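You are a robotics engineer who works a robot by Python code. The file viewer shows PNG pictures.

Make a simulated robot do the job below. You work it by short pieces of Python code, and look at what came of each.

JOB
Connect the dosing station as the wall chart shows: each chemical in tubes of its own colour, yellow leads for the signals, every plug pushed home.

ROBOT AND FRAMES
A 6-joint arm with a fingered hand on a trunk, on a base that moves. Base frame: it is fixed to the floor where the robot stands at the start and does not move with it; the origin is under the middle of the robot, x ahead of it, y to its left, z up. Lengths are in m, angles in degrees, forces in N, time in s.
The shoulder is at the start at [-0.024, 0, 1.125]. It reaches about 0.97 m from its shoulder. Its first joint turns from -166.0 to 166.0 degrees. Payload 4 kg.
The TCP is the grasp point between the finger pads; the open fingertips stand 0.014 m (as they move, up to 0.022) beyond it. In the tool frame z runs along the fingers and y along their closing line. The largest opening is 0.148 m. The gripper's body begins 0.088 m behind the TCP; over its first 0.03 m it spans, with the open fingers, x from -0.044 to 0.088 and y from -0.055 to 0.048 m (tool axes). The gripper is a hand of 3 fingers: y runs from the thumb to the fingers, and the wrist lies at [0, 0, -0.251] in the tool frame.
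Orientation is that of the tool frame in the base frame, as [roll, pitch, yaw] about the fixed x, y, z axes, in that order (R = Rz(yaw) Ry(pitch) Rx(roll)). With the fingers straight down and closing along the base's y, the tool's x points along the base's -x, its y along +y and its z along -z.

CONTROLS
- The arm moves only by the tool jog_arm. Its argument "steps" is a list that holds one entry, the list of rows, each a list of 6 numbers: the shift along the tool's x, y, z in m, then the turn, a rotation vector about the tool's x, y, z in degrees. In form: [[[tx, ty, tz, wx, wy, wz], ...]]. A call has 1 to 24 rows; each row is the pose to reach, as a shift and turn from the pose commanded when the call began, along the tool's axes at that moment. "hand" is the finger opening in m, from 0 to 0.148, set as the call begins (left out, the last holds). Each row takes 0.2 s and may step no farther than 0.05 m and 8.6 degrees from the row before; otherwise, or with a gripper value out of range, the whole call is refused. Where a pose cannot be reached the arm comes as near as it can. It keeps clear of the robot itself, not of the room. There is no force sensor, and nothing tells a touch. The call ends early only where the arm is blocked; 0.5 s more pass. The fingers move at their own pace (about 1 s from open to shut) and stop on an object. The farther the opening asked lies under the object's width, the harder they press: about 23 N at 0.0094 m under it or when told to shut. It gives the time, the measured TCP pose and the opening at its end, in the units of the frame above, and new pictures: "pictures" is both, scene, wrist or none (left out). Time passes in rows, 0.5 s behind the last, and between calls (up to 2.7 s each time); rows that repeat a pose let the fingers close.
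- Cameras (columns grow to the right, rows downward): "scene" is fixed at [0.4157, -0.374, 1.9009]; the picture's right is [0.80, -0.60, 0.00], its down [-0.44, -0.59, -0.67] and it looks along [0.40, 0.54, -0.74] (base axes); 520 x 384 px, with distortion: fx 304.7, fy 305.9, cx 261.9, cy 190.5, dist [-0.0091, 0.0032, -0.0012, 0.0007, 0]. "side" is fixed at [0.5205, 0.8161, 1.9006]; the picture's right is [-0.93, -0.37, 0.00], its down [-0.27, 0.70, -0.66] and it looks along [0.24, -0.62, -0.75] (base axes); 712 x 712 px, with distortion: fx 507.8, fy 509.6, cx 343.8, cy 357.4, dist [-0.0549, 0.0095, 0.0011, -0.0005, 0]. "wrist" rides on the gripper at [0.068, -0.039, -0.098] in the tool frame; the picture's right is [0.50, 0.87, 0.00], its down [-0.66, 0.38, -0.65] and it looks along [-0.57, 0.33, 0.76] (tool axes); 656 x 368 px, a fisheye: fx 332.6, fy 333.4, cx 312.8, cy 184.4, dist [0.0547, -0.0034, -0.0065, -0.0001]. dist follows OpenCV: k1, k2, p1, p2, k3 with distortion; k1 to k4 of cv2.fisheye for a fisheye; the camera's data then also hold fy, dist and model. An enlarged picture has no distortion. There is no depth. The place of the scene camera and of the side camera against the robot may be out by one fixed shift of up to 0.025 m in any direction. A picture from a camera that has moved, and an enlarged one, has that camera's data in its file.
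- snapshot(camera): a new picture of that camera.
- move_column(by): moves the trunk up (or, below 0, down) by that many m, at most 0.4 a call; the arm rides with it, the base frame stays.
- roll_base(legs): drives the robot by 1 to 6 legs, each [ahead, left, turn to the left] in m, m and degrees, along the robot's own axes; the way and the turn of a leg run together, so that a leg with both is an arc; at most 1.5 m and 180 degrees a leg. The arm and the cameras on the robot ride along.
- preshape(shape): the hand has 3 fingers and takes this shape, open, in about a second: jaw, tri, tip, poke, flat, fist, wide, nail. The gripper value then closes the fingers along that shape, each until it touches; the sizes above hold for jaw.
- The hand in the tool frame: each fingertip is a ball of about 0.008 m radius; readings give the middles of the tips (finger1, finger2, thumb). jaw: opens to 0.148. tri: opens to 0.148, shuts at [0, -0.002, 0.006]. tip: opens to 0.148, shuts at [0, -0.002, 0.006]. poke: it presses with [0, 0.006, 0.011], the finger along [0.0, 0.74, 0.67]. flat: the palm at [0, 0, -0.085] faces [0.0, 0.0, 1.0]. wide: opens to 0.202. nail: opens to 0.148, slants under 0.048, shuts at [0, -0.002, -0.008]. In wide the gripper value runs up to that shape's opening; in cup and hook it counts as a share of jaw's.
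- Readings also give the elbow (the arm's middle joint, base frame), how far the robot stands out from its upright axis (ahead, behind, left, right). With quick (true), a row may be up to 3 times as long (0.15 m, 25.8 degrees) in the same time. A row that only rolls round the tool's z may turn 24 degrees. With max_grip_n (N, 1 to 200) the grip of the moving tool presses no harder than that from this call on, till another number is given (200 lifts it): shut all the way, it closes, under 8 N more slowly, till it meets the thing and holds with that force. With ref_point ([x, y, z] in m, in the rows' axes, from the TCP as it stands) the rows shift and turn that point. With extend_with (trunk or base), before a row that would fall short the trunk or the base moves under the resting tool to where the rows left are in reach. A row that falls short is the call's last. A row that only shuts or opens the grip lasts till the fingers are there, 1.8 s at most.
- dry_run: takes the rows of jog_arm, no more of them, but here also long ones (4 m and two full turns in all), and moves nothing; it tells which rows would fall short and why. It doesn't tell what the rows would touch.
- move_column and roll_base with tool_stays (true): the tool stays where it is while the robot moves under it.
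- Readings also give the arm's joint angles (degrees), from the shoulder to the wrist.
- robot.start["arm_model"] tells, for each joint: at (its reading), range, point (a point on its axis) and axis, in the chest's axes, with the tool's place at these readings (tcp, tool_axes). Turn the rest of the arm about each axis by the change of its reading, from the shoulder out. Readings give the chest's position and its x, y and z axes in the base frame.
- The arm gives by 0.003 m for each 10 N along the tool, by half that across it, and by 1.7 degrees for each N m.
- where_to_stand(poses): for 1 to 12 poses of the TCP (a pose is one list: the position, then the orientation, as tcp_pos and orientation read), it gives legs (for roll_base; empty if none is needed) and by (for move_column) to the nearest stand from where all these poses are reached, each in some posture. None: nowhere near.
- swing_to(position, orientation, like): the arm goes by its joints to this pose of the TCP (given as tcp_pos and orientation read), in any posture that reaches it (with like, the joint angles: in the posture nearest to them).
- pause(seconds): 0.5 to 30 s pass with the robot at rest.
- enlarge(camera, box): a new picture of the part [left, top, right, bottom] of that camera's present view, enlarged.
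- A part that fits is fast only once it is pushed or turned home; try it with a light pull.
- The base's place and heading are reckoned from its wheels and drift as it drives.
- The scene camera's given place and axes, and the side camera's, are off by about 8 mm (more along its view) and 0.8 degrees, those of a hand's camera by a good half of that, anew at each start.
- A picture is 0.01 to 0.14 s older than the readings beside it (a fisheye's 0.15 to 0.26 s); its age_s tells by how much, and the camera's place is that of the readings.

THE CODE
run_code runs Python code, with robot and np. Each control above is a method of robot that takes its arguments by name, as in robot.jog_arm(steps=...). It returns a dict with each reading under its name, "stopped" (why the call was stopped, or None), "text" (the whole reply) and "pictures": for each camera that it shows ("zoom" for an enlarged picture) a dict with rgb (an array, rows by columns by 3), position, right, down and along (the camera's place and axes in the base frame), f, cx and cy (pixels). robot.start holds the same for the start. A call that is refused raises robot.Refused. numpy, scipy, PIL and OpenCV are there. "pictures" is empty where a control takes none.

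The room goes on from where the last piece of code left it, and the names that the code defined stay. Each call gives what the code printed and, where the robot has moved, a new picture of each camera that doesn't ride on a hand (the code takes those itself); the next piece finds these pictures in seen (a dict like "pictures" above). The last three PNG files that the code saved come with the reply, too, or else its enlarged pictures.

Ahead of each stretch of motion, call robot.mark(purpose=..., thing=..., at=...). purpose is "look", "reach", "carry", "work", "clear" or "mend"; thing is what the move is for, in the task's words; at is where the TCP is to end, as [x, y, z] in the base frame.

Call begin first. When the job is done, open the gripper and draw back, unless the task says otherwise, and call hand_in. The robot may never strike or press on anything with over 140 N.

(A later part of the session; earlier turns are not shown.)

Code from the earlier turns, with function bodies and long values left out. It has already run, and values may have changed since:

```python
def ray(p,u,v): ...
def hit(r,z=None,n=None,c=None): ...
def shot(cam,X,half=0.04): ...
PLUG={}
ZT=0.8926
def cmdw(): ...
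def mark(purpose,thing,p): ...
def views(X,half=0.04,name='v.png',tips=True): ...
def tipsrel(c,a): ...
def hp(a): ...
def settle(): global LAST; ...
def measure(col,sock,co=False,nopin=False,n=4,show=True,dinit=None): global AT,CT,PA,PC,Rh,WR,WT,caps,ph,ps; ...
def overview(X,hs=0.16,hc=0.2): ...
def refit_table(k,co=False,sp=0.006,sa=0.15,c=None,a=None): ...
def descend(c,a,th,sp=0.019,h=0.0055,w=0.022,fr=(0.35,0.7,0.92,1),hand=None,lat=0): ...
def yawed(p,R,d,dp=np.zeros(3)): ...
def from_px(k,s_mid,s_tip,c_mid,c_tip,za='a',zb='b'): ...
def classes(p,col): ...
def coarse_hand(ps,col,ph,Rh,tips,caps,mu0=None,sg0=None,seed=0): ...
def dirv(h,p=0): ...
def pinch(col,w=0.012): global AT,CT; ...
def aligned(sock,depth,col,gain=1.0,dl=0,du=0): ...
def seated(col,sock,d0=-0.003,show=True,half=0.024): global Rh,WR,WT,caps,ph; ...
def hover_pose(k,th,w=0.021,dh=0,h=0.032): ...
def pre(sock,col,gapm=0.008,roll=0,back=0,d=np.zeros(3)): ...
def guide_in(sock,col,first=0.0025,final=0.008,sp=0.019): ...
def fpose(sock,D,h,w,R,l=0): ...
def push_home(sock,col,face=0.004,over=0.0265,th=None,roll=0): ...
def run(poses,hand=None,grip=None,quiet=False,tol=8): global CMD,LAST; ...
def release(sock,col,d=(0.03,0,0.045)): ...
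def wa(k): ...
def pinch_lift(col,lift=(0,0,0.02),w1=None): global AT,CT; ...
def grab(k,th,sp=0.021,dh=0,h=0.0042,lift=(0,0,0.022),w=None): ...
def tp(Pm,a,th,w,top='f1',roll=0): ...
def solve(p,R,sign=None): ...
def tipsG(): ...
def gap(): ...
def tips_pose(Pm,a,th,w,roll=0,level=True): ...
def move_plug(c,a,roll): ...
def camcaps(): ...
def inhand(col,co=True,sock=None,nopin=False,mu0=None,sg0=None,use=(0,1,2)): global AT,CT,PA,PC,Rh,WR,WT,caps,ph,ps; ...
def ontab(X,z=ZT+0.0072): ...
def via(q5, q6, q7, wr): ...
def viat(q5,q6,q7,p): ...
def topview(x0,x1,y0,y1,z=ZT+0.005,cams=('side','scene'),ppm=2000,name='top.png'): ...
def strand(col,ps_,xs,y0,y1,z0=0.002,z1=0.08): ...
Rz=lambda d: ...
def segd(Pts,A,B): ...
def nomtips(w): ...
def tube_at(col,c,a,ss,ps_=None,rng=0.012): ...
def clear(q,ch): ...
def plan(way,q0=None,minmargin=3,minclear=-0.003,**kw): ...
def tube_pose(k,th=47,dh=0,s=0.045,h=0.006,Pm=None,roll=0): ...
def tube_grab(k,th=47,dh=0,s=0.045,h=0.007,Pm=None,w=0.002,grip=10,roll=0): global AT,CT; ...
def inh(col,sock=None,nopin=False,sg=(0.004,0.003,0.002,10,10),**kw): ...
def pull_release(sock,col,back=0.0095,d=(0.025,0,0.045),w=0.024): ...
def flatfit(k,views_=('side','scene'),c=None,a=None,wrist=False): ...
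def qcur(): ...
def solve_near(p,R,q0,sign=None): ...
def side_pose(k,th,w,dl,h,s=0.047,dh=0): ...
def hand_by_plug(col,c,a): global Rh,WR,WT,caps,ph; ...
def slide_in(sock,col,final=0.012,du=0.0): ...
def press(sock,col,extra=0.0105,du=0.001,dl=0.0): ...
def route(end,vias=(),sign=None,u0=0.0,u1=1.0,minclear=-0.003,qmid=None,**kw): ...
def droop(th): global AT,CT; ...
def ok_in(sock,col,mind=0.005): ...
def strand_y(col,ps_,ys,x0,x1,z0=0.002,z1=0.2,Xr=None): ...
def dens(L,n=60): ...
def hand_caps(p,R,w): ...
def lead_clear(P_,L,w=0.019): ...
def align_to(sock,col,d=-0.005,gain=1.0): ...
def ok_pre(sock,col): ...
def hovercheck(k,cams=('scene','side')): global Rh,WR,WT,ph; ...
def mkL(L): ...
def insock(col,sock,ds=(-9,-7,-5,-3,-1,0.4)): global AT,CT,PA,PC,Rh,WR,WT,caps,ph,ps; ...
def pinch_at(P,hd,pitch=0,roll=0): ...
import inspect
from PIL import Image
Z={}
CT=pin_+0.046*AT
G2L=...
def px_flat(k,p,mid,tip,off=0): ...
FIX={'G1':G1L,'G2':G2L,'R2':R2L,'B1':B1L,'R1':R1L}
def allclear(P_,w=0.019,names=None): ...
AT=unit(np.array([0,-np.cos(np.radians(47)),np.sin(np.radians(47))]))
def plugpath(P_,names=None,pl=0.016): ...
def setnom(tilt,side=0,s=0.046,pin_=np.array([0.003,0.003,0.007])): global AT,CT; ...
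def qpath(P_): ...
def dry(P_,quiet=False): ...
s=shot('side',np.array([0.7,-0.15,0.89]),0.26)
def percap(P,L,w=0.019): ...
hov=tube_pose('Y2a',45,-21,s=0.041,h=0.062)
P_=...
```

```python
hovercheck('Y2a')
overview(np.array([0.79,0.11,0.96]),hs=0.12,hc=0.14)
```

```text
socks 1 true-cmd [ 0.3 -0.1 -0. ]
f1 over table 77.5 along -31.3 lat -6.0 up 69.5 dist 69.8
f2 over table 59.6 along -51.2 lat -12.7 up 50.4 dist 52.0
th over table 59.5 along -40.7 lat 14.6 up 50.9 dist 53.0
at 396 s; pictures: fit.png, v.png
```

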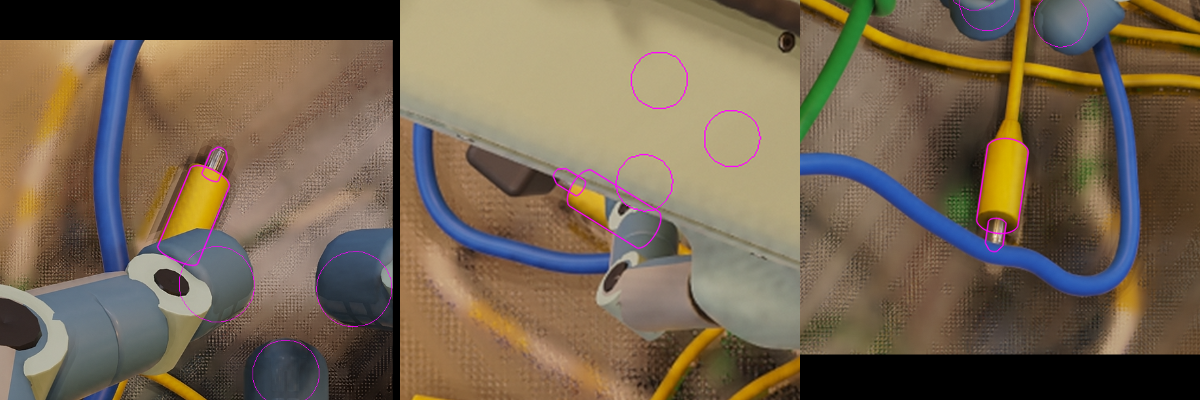

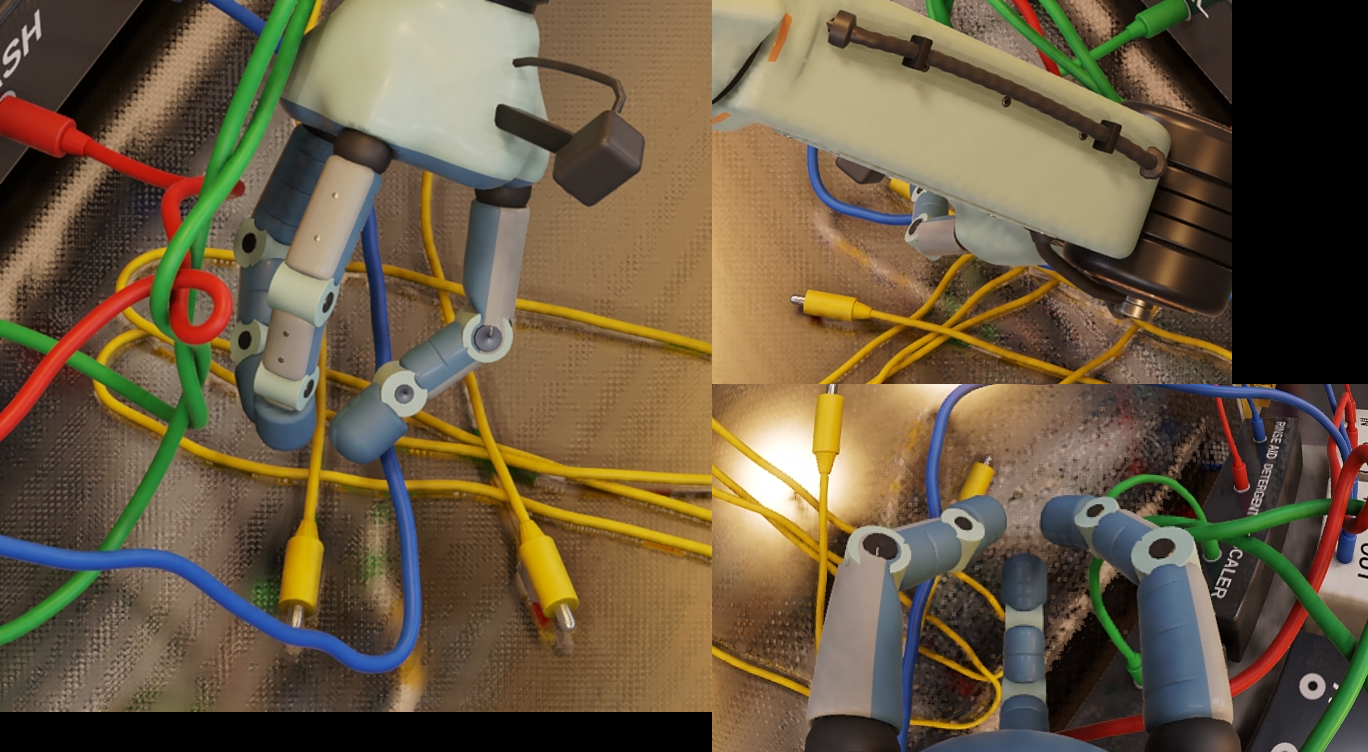

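```python
tube_grab('Y2a',46,-21,s=0.041,w=0.0)
```

```text
t 397.3 err [ 0.  -1.5  3.3] [ 0.  -0.6 -0. ] w 0.0174 tips [[14.2, 8.5, 5.7], [-13.5, 9.3, 5.8], [-0.7, -14.2, 5.0]] q [ 27.  46.  84.  49.  72. -80.]
t 398.4 err [-1.  -1.9  2.9] [ 0.  -0.6 -0. ] w 0.0 tips [[6.8, 4.1, 8.1], [-7.9, 6.4, 8.1], [-0.4, -7.2, 7.8]] q [ 27.  46.  84.  49.  72. -80.]
at 398 s; pictures: scene, side
```

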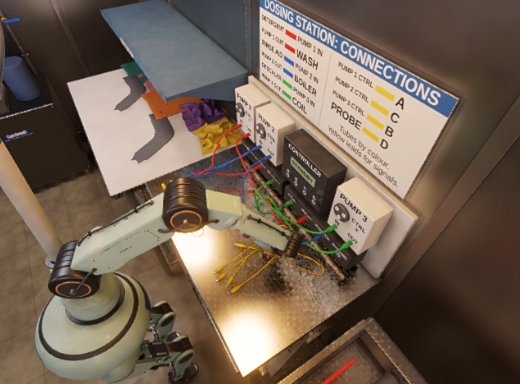

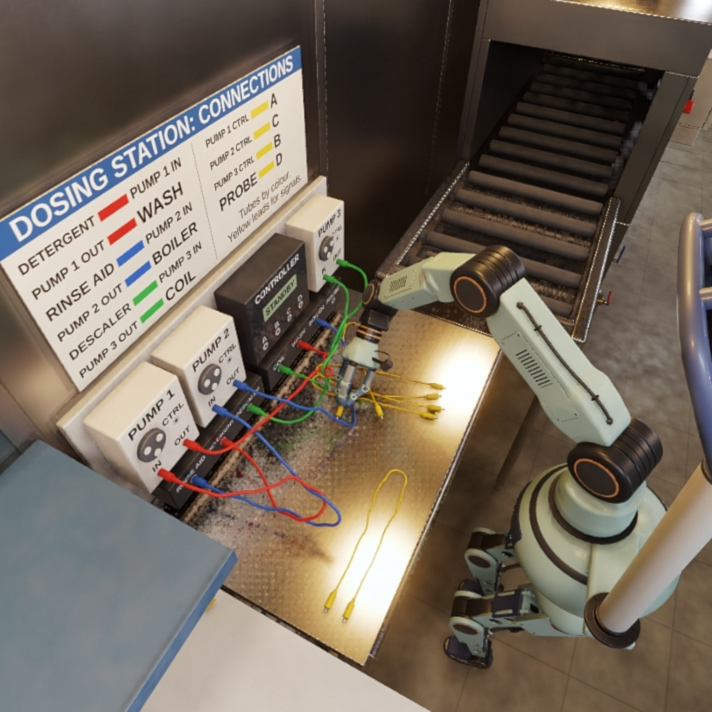

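```python
inh('yellow')
overview(np.array([0.79,0.13,0.92]),hs=0.07,hc=0.1)
```

```text
t 398.4 w 0.0 gap 15.5 tilt 42.2 side -11.9 | (along,left,up) R,L,top [[-47.2, -3.8, 8.4], [-44.4, 11.5, 8.4], [-36.9, 3.6, 16.2]] [(86, 0.56), (97, 0.89)] socks 0 [0.796  0.182  0.8968] heading 95.9 pitch 3.7
at 399 s; pictures: fit.png, v.png
```

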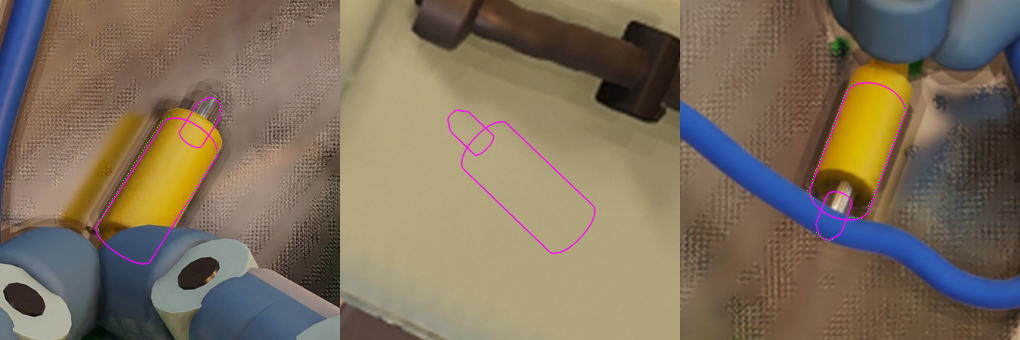

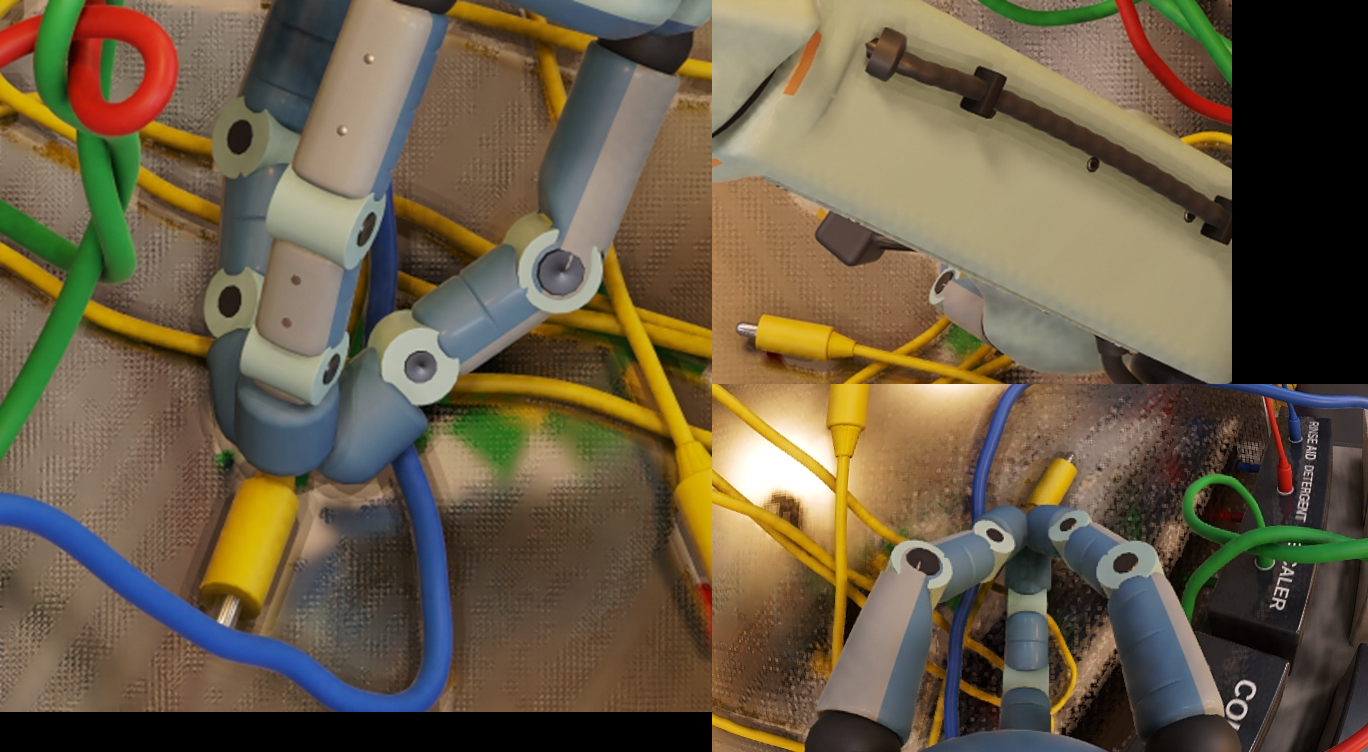

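```python
c,a=px_flat('Y2a',Z['a'],(250,545),(222,635))
print(c,a)
flatfit('Y2a',('side',),c,a)
c,a=PLUG['Y2a']
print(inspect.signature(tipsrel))
try: tipsrel(c,a)
except Exception as e: print('ERR',e)
inh('yellow')
views(c-0.04*a,half=0.03)
```

```text
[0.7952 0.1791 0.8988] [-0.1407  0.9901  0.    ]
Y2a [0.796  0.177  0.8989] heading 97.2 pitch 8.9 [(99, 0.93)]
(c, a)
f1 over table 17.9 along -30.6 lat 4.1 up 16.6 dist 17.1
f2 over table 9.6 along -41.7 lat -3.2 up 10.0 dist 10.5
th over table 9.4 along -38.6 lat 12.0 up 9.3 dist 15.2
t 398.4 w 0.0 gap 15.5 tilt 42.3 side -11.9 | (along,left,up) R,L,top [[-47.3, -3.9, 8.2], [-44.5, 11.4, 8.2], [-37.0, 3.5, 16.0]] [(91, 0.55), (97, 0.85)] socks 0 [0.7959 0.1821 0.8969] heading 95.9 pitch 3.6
at 399 s; pictures: fit.png, v.png
```

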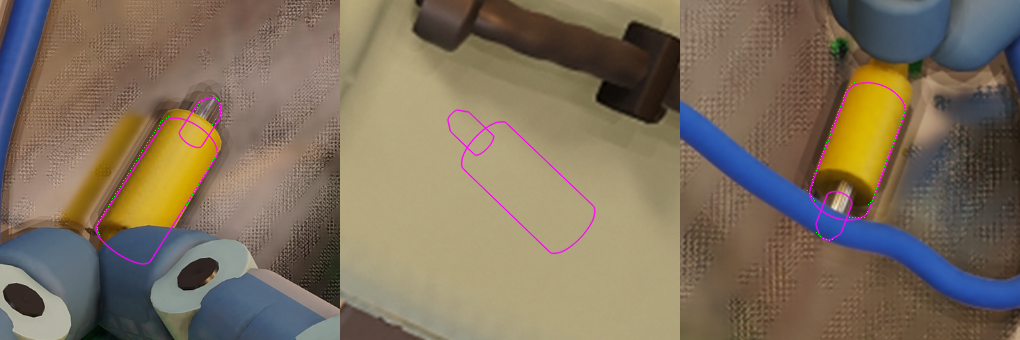

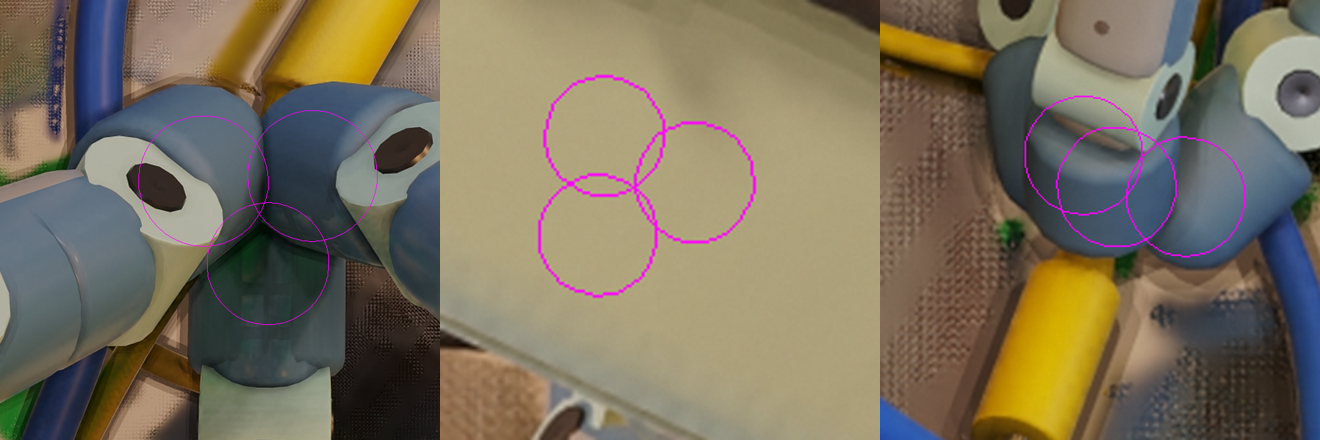

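```python
p,R=cmdw()
mark('carry','yellow lead plug to PROBE',pre('PROBE','yellow',gapm=0.012,roll=30)[0])
r=run([(p+np.array([0,0,z]),R) for z in (0.005,0.011,0.018)])
print(gap())
```

```text
t 399.7 err [ 0.4 -0.8  2. ] [-0.1 -0.6 -0. ] w 0.0 tips [[5.9, 3.7, 8.2], [-7.5, 5.9, 8.7], [-0.6, -5.4, 8.2]] q [ 27.  45.  84.  48.  73. -79.]
13.249528293490302
at 400 s; pictures: scene, side
```

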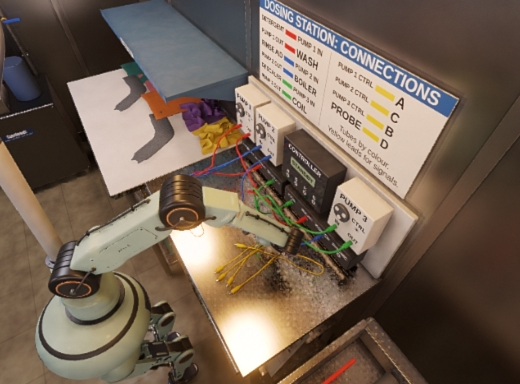

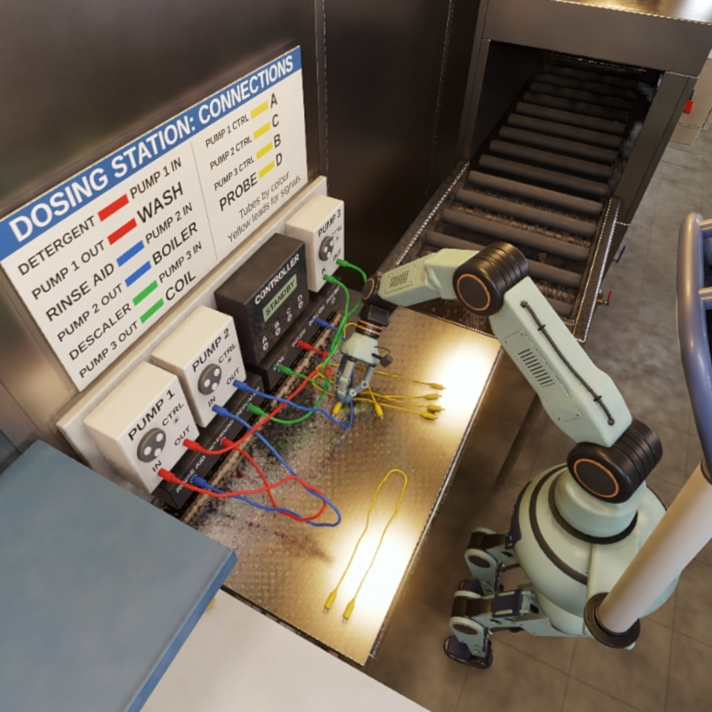

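```python
inh('yellow')
overview(np.array([0.79,0.15,0.92]),hs=0.06,hc=0.1)
```

```text
t 399.7 w 0.0 gap 13.2 tilt 57.5 side -0.6 | (along,left,up) R,L,top [[-44.5, -5.9, 1.9], [-44.6, 7.4, 2.5], [-39.2, 2.7, 11.1]] [(60, 0.37), (134, 0.92)] socks 0 [0.8037 0.1802 0.9081] heading 84.4 pitch -11.6
at 400 s; pictures: fit.png, v.png
```

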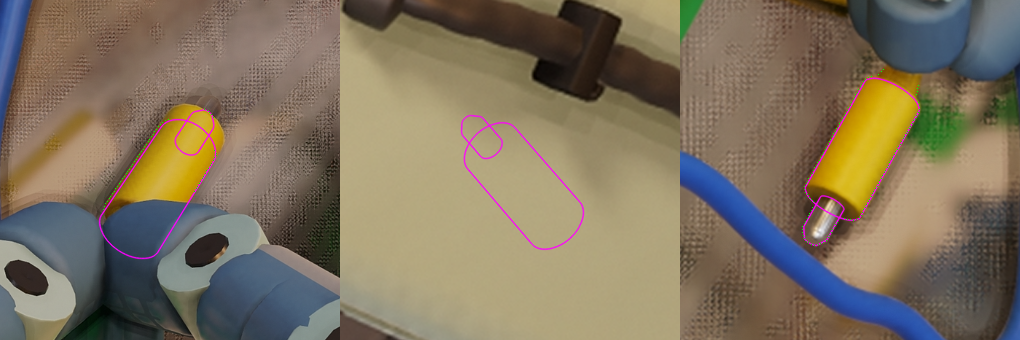

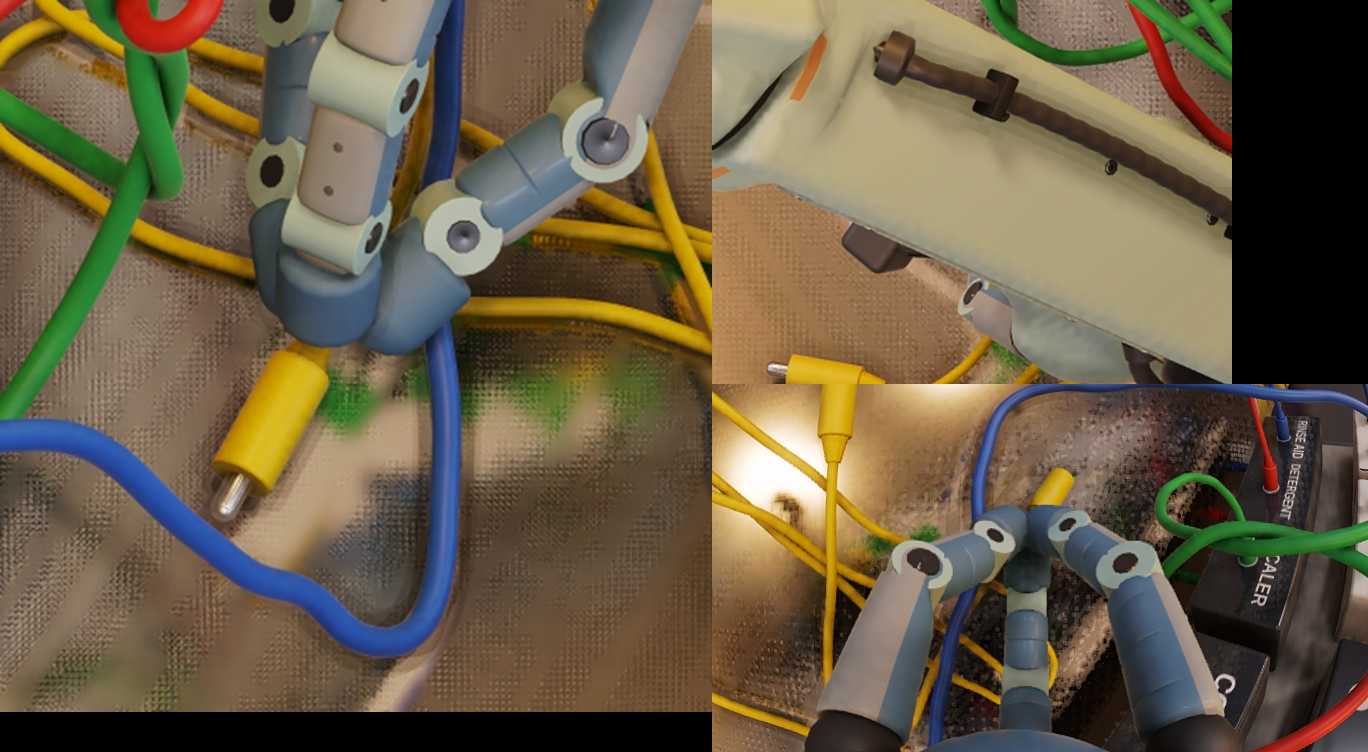

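```python
z=robot.enlarge(camera='wrist',box=[250,70,390,230])['pictures']['zoom']
im=z['rgb'].astype(float); im=(255*(im/255)**0.6).astype(np.uint8)
Image.fromarray(im).resize((im.shape[1]*2,im.shape[0]*2),Image.LANCZOS).save('a.png')
print(im.shape)
s=shot('side',np.array([0.80,0.145,0.915]),0.035); im=(255*(s['rgb']/255.)**0.7).astype(np.uint8); Image.fromarray(im).save('b.png')
```

```text
(656, 656, 3)
at 400 s; pictures: a.png, b.png
```

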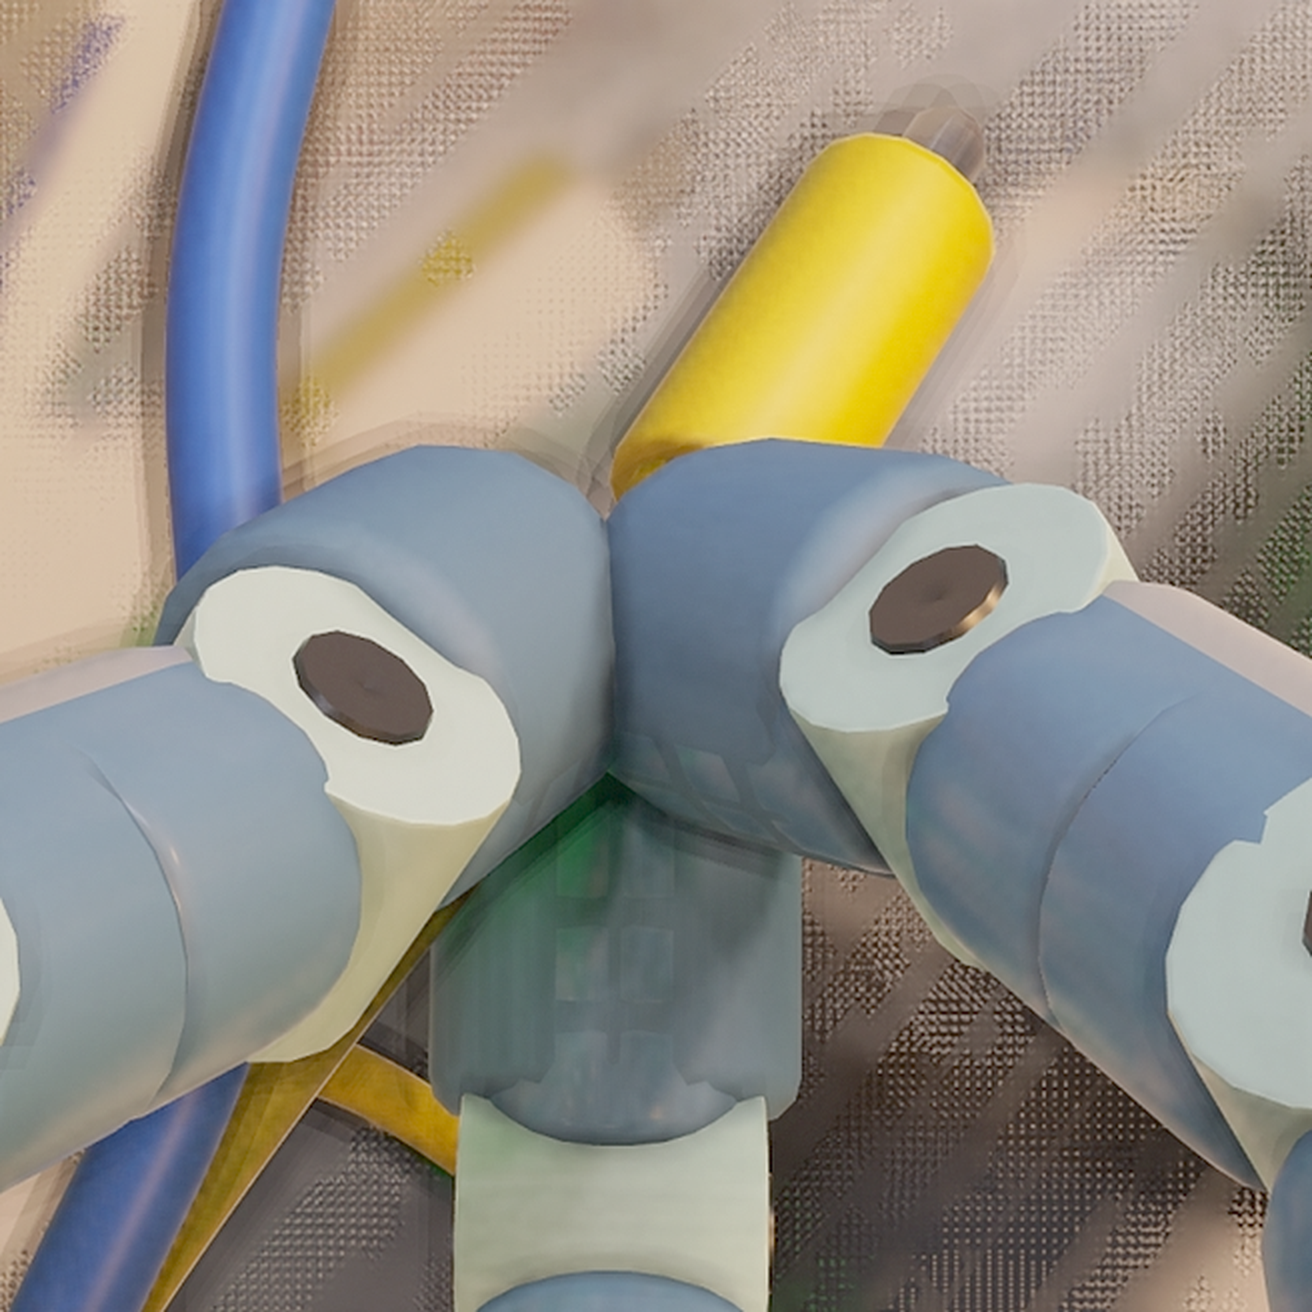

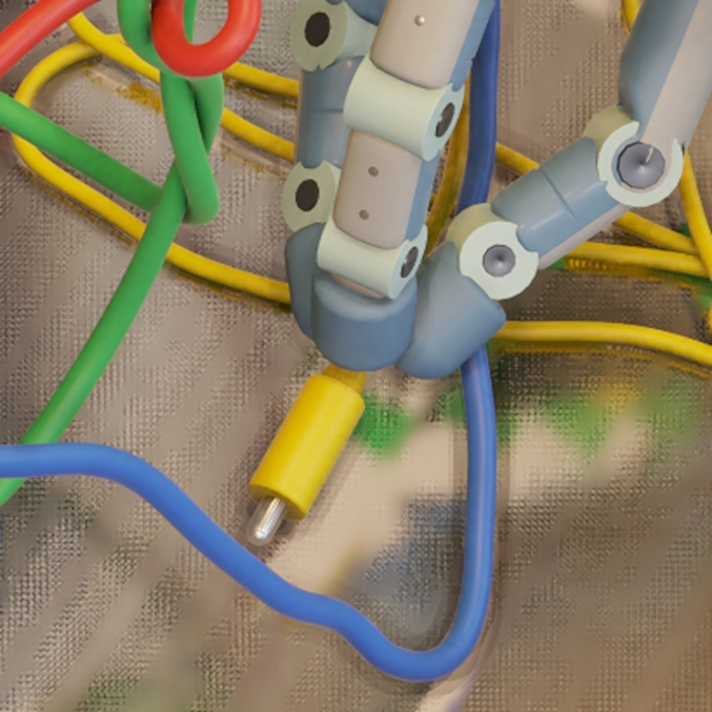

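```python
print(CT,AT)
CTm,ATm=CT.copy(),AT.copy()
ph=cmdw()[0]+0.001
for roll in (25,35,45):
    e0=pre('PROBE','yellow',gapm=0.014,roll=roll); e1=pre('PROBE','yellow',gapm=-0.014,roll=roll)
    print(roll,e0[0].round(3),np.degrees(solve(e1[0],e1[1],1)).round(0)); allclear([e0,e1],0.0,['G1','G2','B2'])
end=pre('PROBE','yellow',gapm=0.016,roll=35)
p0=cmdw()[0]
vias=[p0+np.array([-0.008,-0.004,0.035]),np.array([0.76,0.09,0.985]),np.array([0.745,0.0,0.99]),np.array([0.765,-0.09,0.978]),np.array([0.815,-0.12,0.967])]
P_=route(end,vias,sign=1,u0=0.06,u1=0.85,vp=0.024,vr=5.5)
allclear(P_,0.0,['G1','G2','R2','B2']); plugpath(P_,pl=0.009); dry(P_)
```

```text
[ 0.0026 -0.0187  0.0472] [-0.01   -0.5367  0.8437]
25 [ 0.862 -0.126  0.967] [ 42.  45.  88. 100.  47. -42.]
G1: 64/12 41/12
G2: 22/12 4/12
B2: 69/8 60/8
35 [ 0.861 -0.127  0.966] [ 44.  48.  84.  97.  54. -31.]
G1: 77/12 58/12
G2: 31/12 11/12
B2: 74/7 65/7
45 [ 0.861 -0.129  0.966] [ 45.  51.  81.  96.  60. -22.]
G1: 80/8 69/8
G2: 39/12 18/12
B2: 77/6 69/7
rows 26 min clear 0.054 table0 at 0 margin 37 min|q6| 55 end q [ 46.  46.  90.  98.  55. -36.]
(0.793 0.134 0.942 h84 p-12 r-1) (0.763 0.098 0.983 h66 p-9 r4) (0.751 0.052 0.988 h47 p-6 r11) (0.745 0.004 0.990 h28 p-5 r19) (0.751 -0.051 0.985 h9 p-5 r28) (0.790 -0.110 0.971 h-8 p-5 r37) (0.854 -0.127 0.966 h-6 p-0 r35) (0.859 -0.127 0.966 h-5 p-0 r35)
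G1: 8/9 12/9 25/9 41/9 48/2 52/2 55/2 58/2 62/2 67/2 71/2 76/2 81/2 86/2 90/1 95/1 99/1 104/1 109/1 113/1 111/1 103/8 93/8 88/8 83/12 79/12
G2: -5/10 3/9 16/9 28/9 40/9 49/9 55/2 55/2 55/2 55/2 56/2 57/2 57/2 59/2 60/2 61/2 62/2 64/2 68/2 70/2 65/2 58/2 50/2 43/12 37/12 33/12
R2: 28/5 31/5 45/5 61/2 72/1 81/1 88/1 92/0 97/0 101/0 106/0 111/0 117/0 123/0 131/0 139/0 147/6 155/6 162/6 169/6 169/7 164/8 159/8 156/8 153/8 152/8
B2: -10/6 7/6 15/3 17/3 23/3 27/3 32/3 37/3 42/3 48/3 54/3 61/3 66/0 71/0 75/0 81/0 85/6 91/6 96/6 98/6 93/6 89/6 84/7 80/7 77/7 75/7
plug-to-tubes 27B2 25B2 27B2 31B2 33B2 34B2 33B2 32B2 32B2 31B2 31B2 32B2 34B2 37B2 42B2 49B2 57B2 67B2 78B2 89B2 95B2 95B2 92B2 92B2 91B2 91B2
every row is in reach
at 400 s; pictures: scene, side
```

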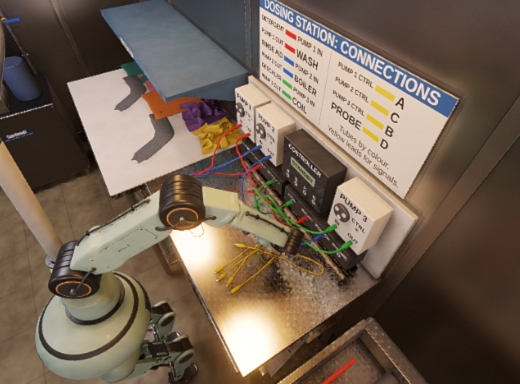

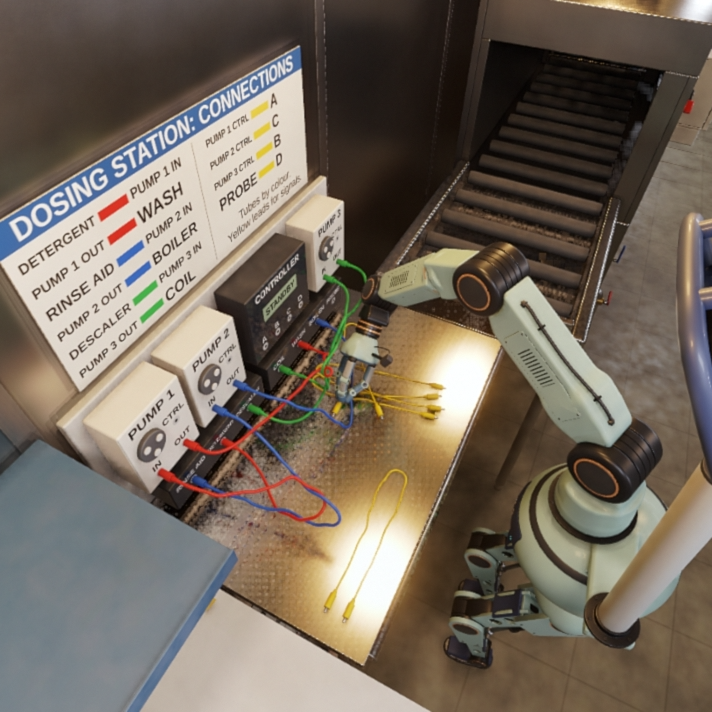

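```python
mark('carry','yellow lead plug to PROBE',end[0])
r=run(P_[:20]); print(gap()); REST=P_[20:]
```

```text
t 404.2 err [-3.5 -0.1  1.9] [-0.  -0.2 -0.3] w 0.0 tips [[5.9, 3.7, 8.2], [-5.5, 6.1, 9.1], [-0.6, -5.4, 8.2]] q [ 51.  36. 108.  94.  57. -39.]
12.532757078951143
at 404 s; pictures: scene, side
```

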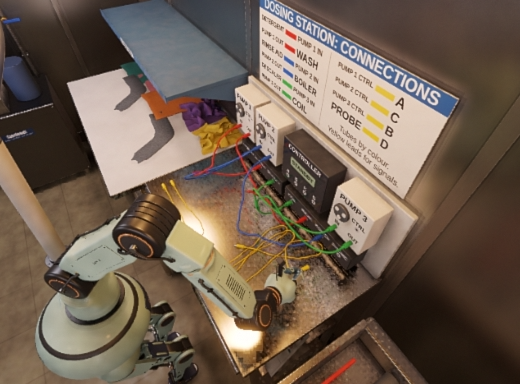

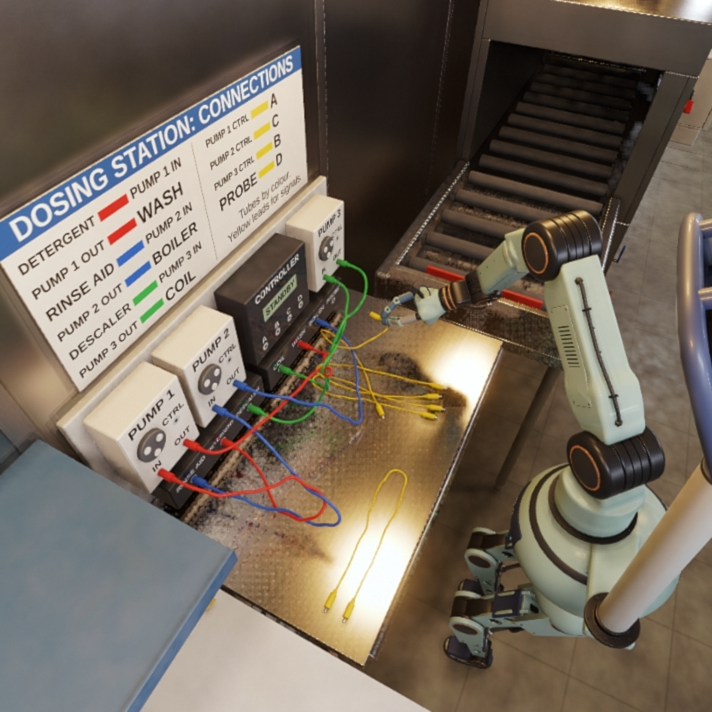

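```python
inh('yellow')
overview(np.array([0.76,0.0,0.94]),hs=0.22,hc=0.24)
```

```text
t 404.2 w 0.0 gap 12.5 tilt 44.3 side -2.7 | (along,left,up) R,L,top [[-46.2, -6.0, 4.8], [-47.3, 6.5, 4.3], [-40.3, 1.5, 11.4]] [(89, 0.65), (120, 0.82), (135, 0.9)] socks 1 [ 0.8192 -0.1048  0.9725] heading -11.2 pitch 7.3
at 404 s; pictures: fit.png, v.png
```

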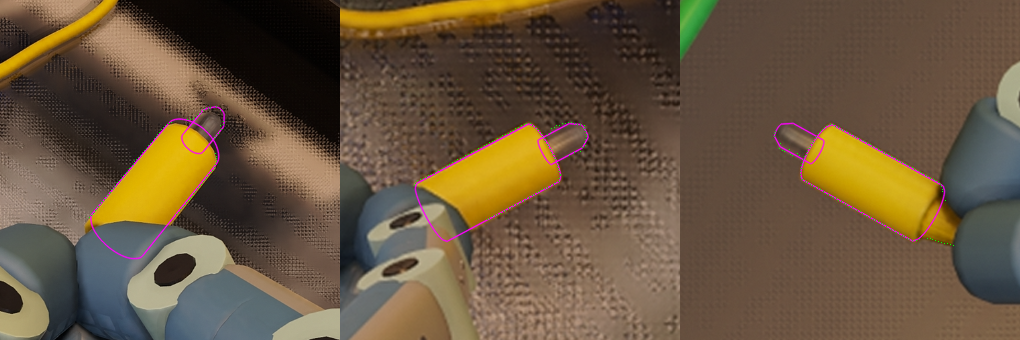

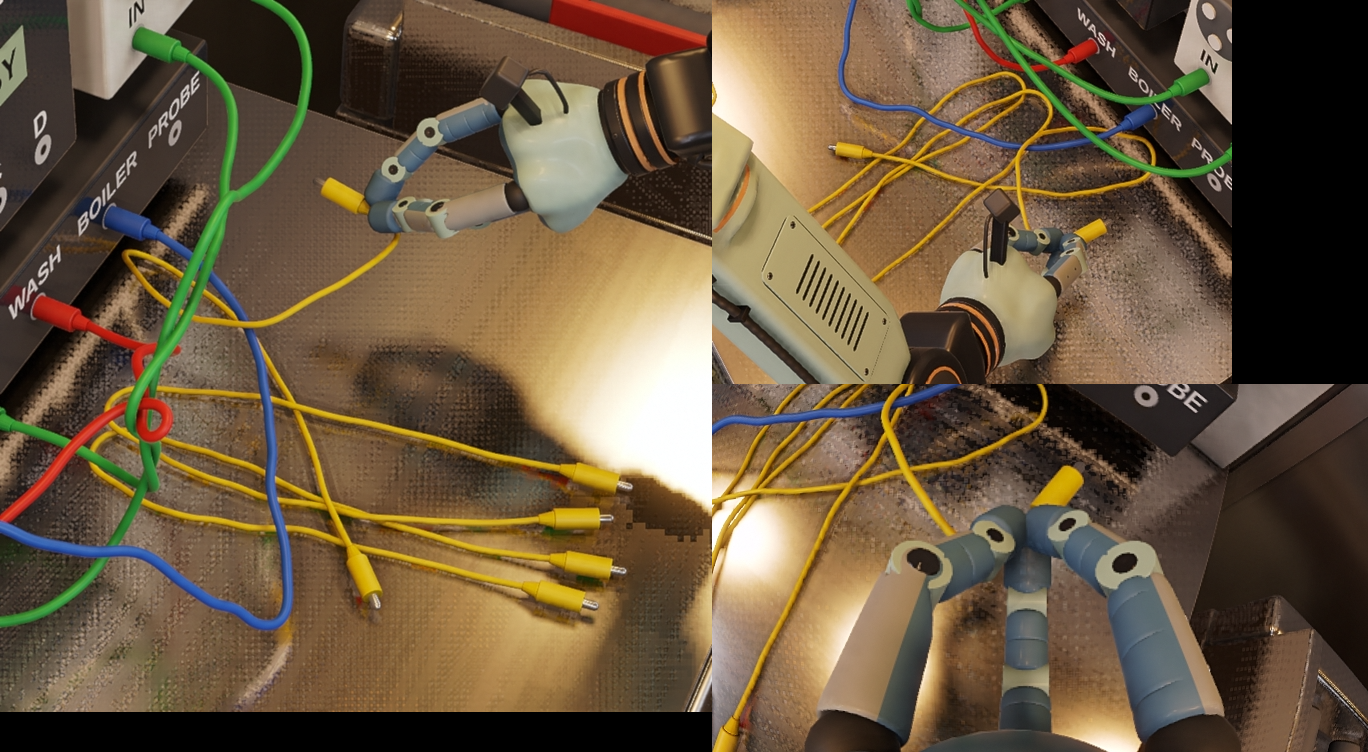

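```python
end=pre('PROBE','yellow',gapm=0.013,roll=35)
P_=route(end,[],sign=1,u0=0.0,u1=0.7,vp=0.022,vr=4)
allclear(P_,0.0,['G1','G2','B2'])
mark('carry','yellow lead plug to PROBE',end[0])
r=run(P_); print(gap())
```

```text
rows 7 min clear 0.056 panel2 at 6 margin 43 min|q6| 55 end q [ 45.  47.  79.  75.  55. -12.]
(0.781 -0.100 0.975 h-10 p6 r36) (0.798 -0.105 0.974 h-9 p4 r37) (0.816 -0.111 0.972 h-8 p0 r37) (0.835 -0.117 0.970 h-7 p-2 r37) (0.850 -0.121 0.969 h-6 p-1 r36) (0.860 -0.124 0.968 h-6 p-0 r35) (0.866 -0.126 0.968 h-5 p0 r35) (0.866 -0.126 0.968 h-5 p0 r35)
G1: 108/1 101/1 93/8 80/8 72/12 68/12 65/12
G2: 63/2 52/2 44/2 39/12 30/12 24/12 21/12
B2: 93/6 86/6 81/6 77/6 75/6 73/6 72/6
t 406.1 err [-1.  -1.4  1.8] [ 0.1 -0.4 -0.3] w 0.0 tips [[5.9, 3.7, 8.2], [-5.5, 6.1, 9.1], [-0.6, -5.4, 8.2]] q [ 45.  47.  79.  75.  55. -12.]
12.532757078951143
at 406 s; pictures: scene, side
```

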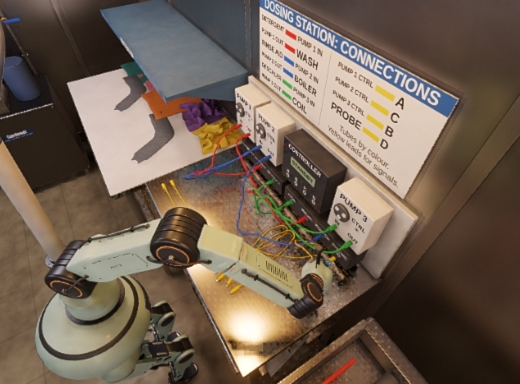

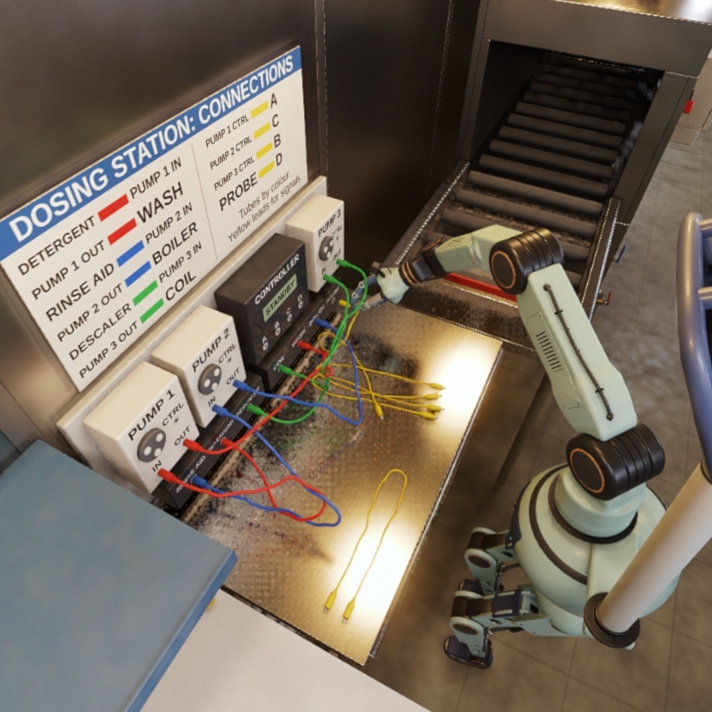

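```python
inh('yellow',sock='PROBE')
```

```text
t 406.1 w 0.0 gap 12.5 tilt 42.0 side -1.1 | (along,left,up) R,L,top [[-45.7, -5.0, 4.5], [-47.1, 7.4, 4.2], [-39.7, 2.6, 11.0]] [(9, 0.44), (74, 0.73), (106, 0.91)] socks 0 [ 0.9158 -0.1302  0.9586] heading -8.2 pitch 1.3
  tip (depth,left,up) [-10.41  -2.25   1.12] face [-19.47  -1.79   0.92] yaw -2.9 pitch 1.3 hand-cmd [-0.9 -1.5  1.8]
at 406 s; pictures: fit.png
```

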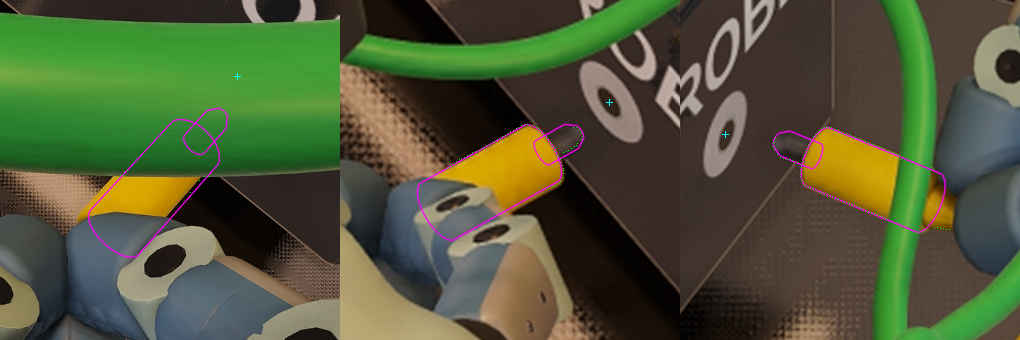

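```python
inh('yellow',sock='PROBE',use=(1,2))
align_to('PROBE','yellow',d=-0.003)
```

```text
t 406.1 w 0.0 gap 12.5 tilt 42.3 side -0.6 | (along,left,up) R,L,top [[-45.7, -5.4, 4.2], [-47.3, 7.0, 3.9], [-39.8, 2.3, 10.7]] [(74, 0.72), (106, 0.89)] socks 0 [ 0.9159 -0.1302  0.9587] heading -8.4 pitch 0.8
  tip (depth,left,up) [-10.32  -2.3    1.09] face [-19.38  -1.8    0.96] yaw -3.1 pitch 0.8 hand-cmd [-0.9 -1.5  1.8]
[45. 49. 73. 71. 58. -8.] (np.float64(0.046199273235334806), 'panel2')
t 407.2 err [-2.  -1.   1.9] [-0.2 -0.5 -0.2] w 0.0 tips [[5.9, 3.7, 8.2], [-5.5, 6.1, 9.1], [-0.6, -5.4, 8.2]] q [45. 49. 74. 71. 58. -9.]
at 407 s; pictures: scene, side, fit.png
```

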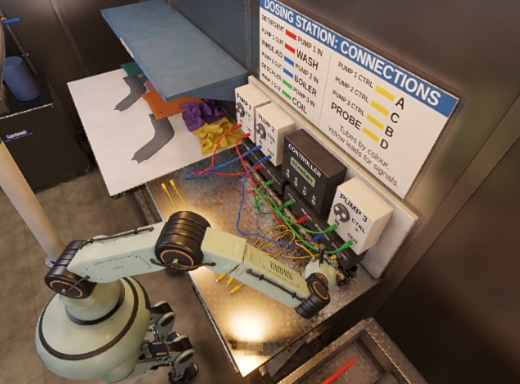

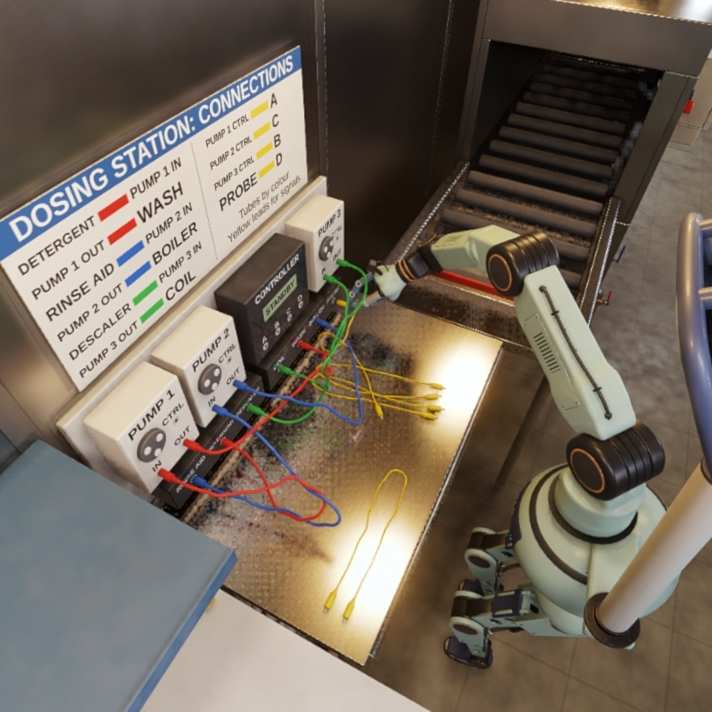

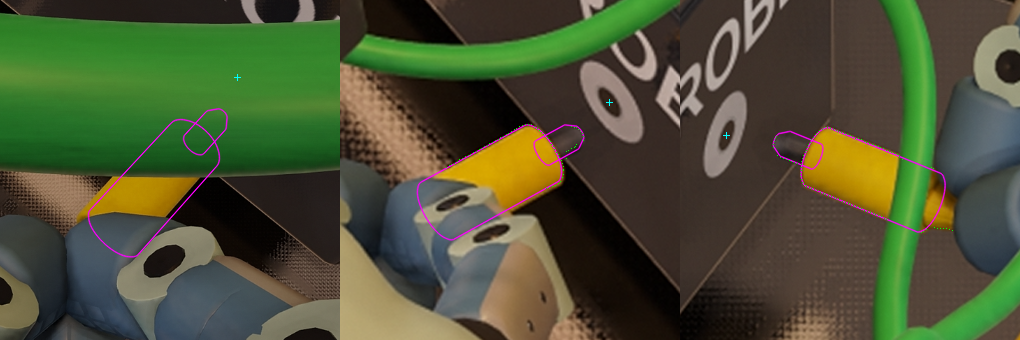

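```python
inh('yellow',sock='PROBE',sg=(.002,.002,.002,5,5),use=(1,2)); print(ok_pre('PROBE','yellow'))
```

```text
t 407.2 w 0.0 gap 12.5 tilt 43.2 side 0.4 | (along,left,up) R,L,top [[-44.8, -7.7, 4.3], [-46.6, 4.7, 3.9], [-39.2, 0.1, 10.9]] [(76, 0.74), (122, 0.98)] socks 1 [ 0.9226 -0.1285  0.9587] heading -5.6 pitch -1.2
  tip (depth,left,up) [-3.78  0.48  0.79] face [-12.86   0.52   0.98] yaw -0.3 pitch -1.2 hand-cmd [-0.9 -2.6  2.5]
True
at 407 s; pictures: fit.png
```

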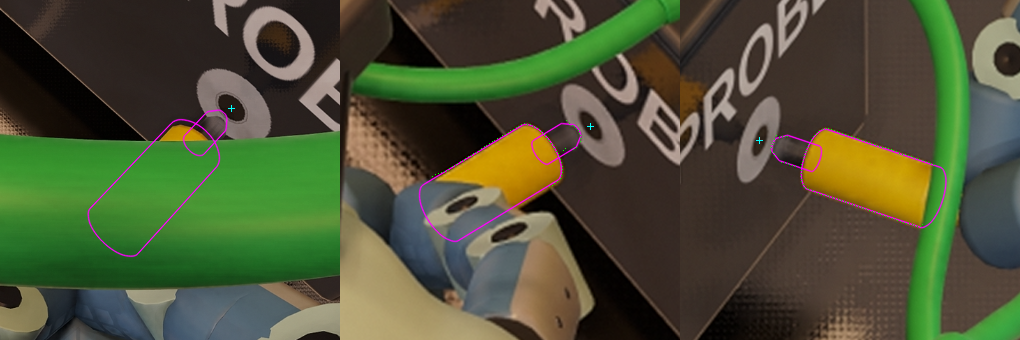

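```python
slide_in('PROBE','yellow',final=0.0055)
```

```text
t 408.5 err [-2.5 -2.1  2.6] [ 0.  -0.3 -0.3] w 0.0 tips [[5.9, 3.7, 8.2], [-6.3, 5.7, 8.8], [-0.6, -5.4, 8.2]] q [ 45.  50.  72.  72.  58. -10.]
at 408 s; pictures: scene, side
```

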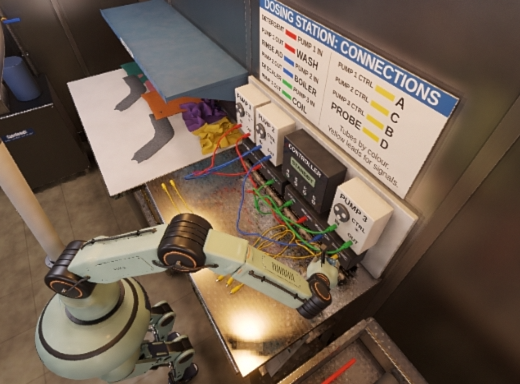

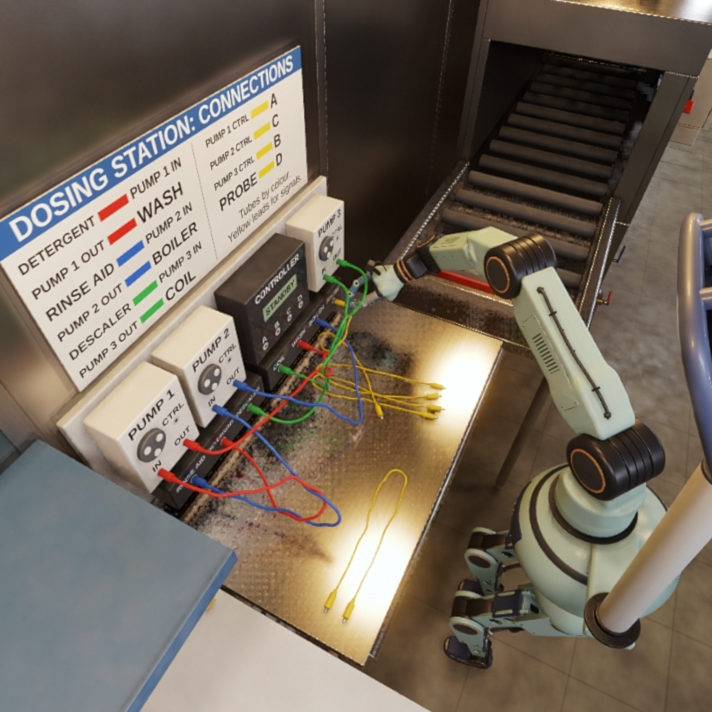

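```python
insock('yellow','PROBE',ds=(-9,-7,-5,-3.5,-2,0.4)); print(ok_in('PROBE','yellow',mind=0.002))
```

```text
PROBE face [-6.63  0.15  0.4 ] yaw 0.2 pitch 2.2 [(64, 0.72), (115, 0.92)] pinch behind face 44.5 gap 12.5 hand-cmd [-2.4 -2.4  2.6]
True
at 408 s; pictures: fit.png
```

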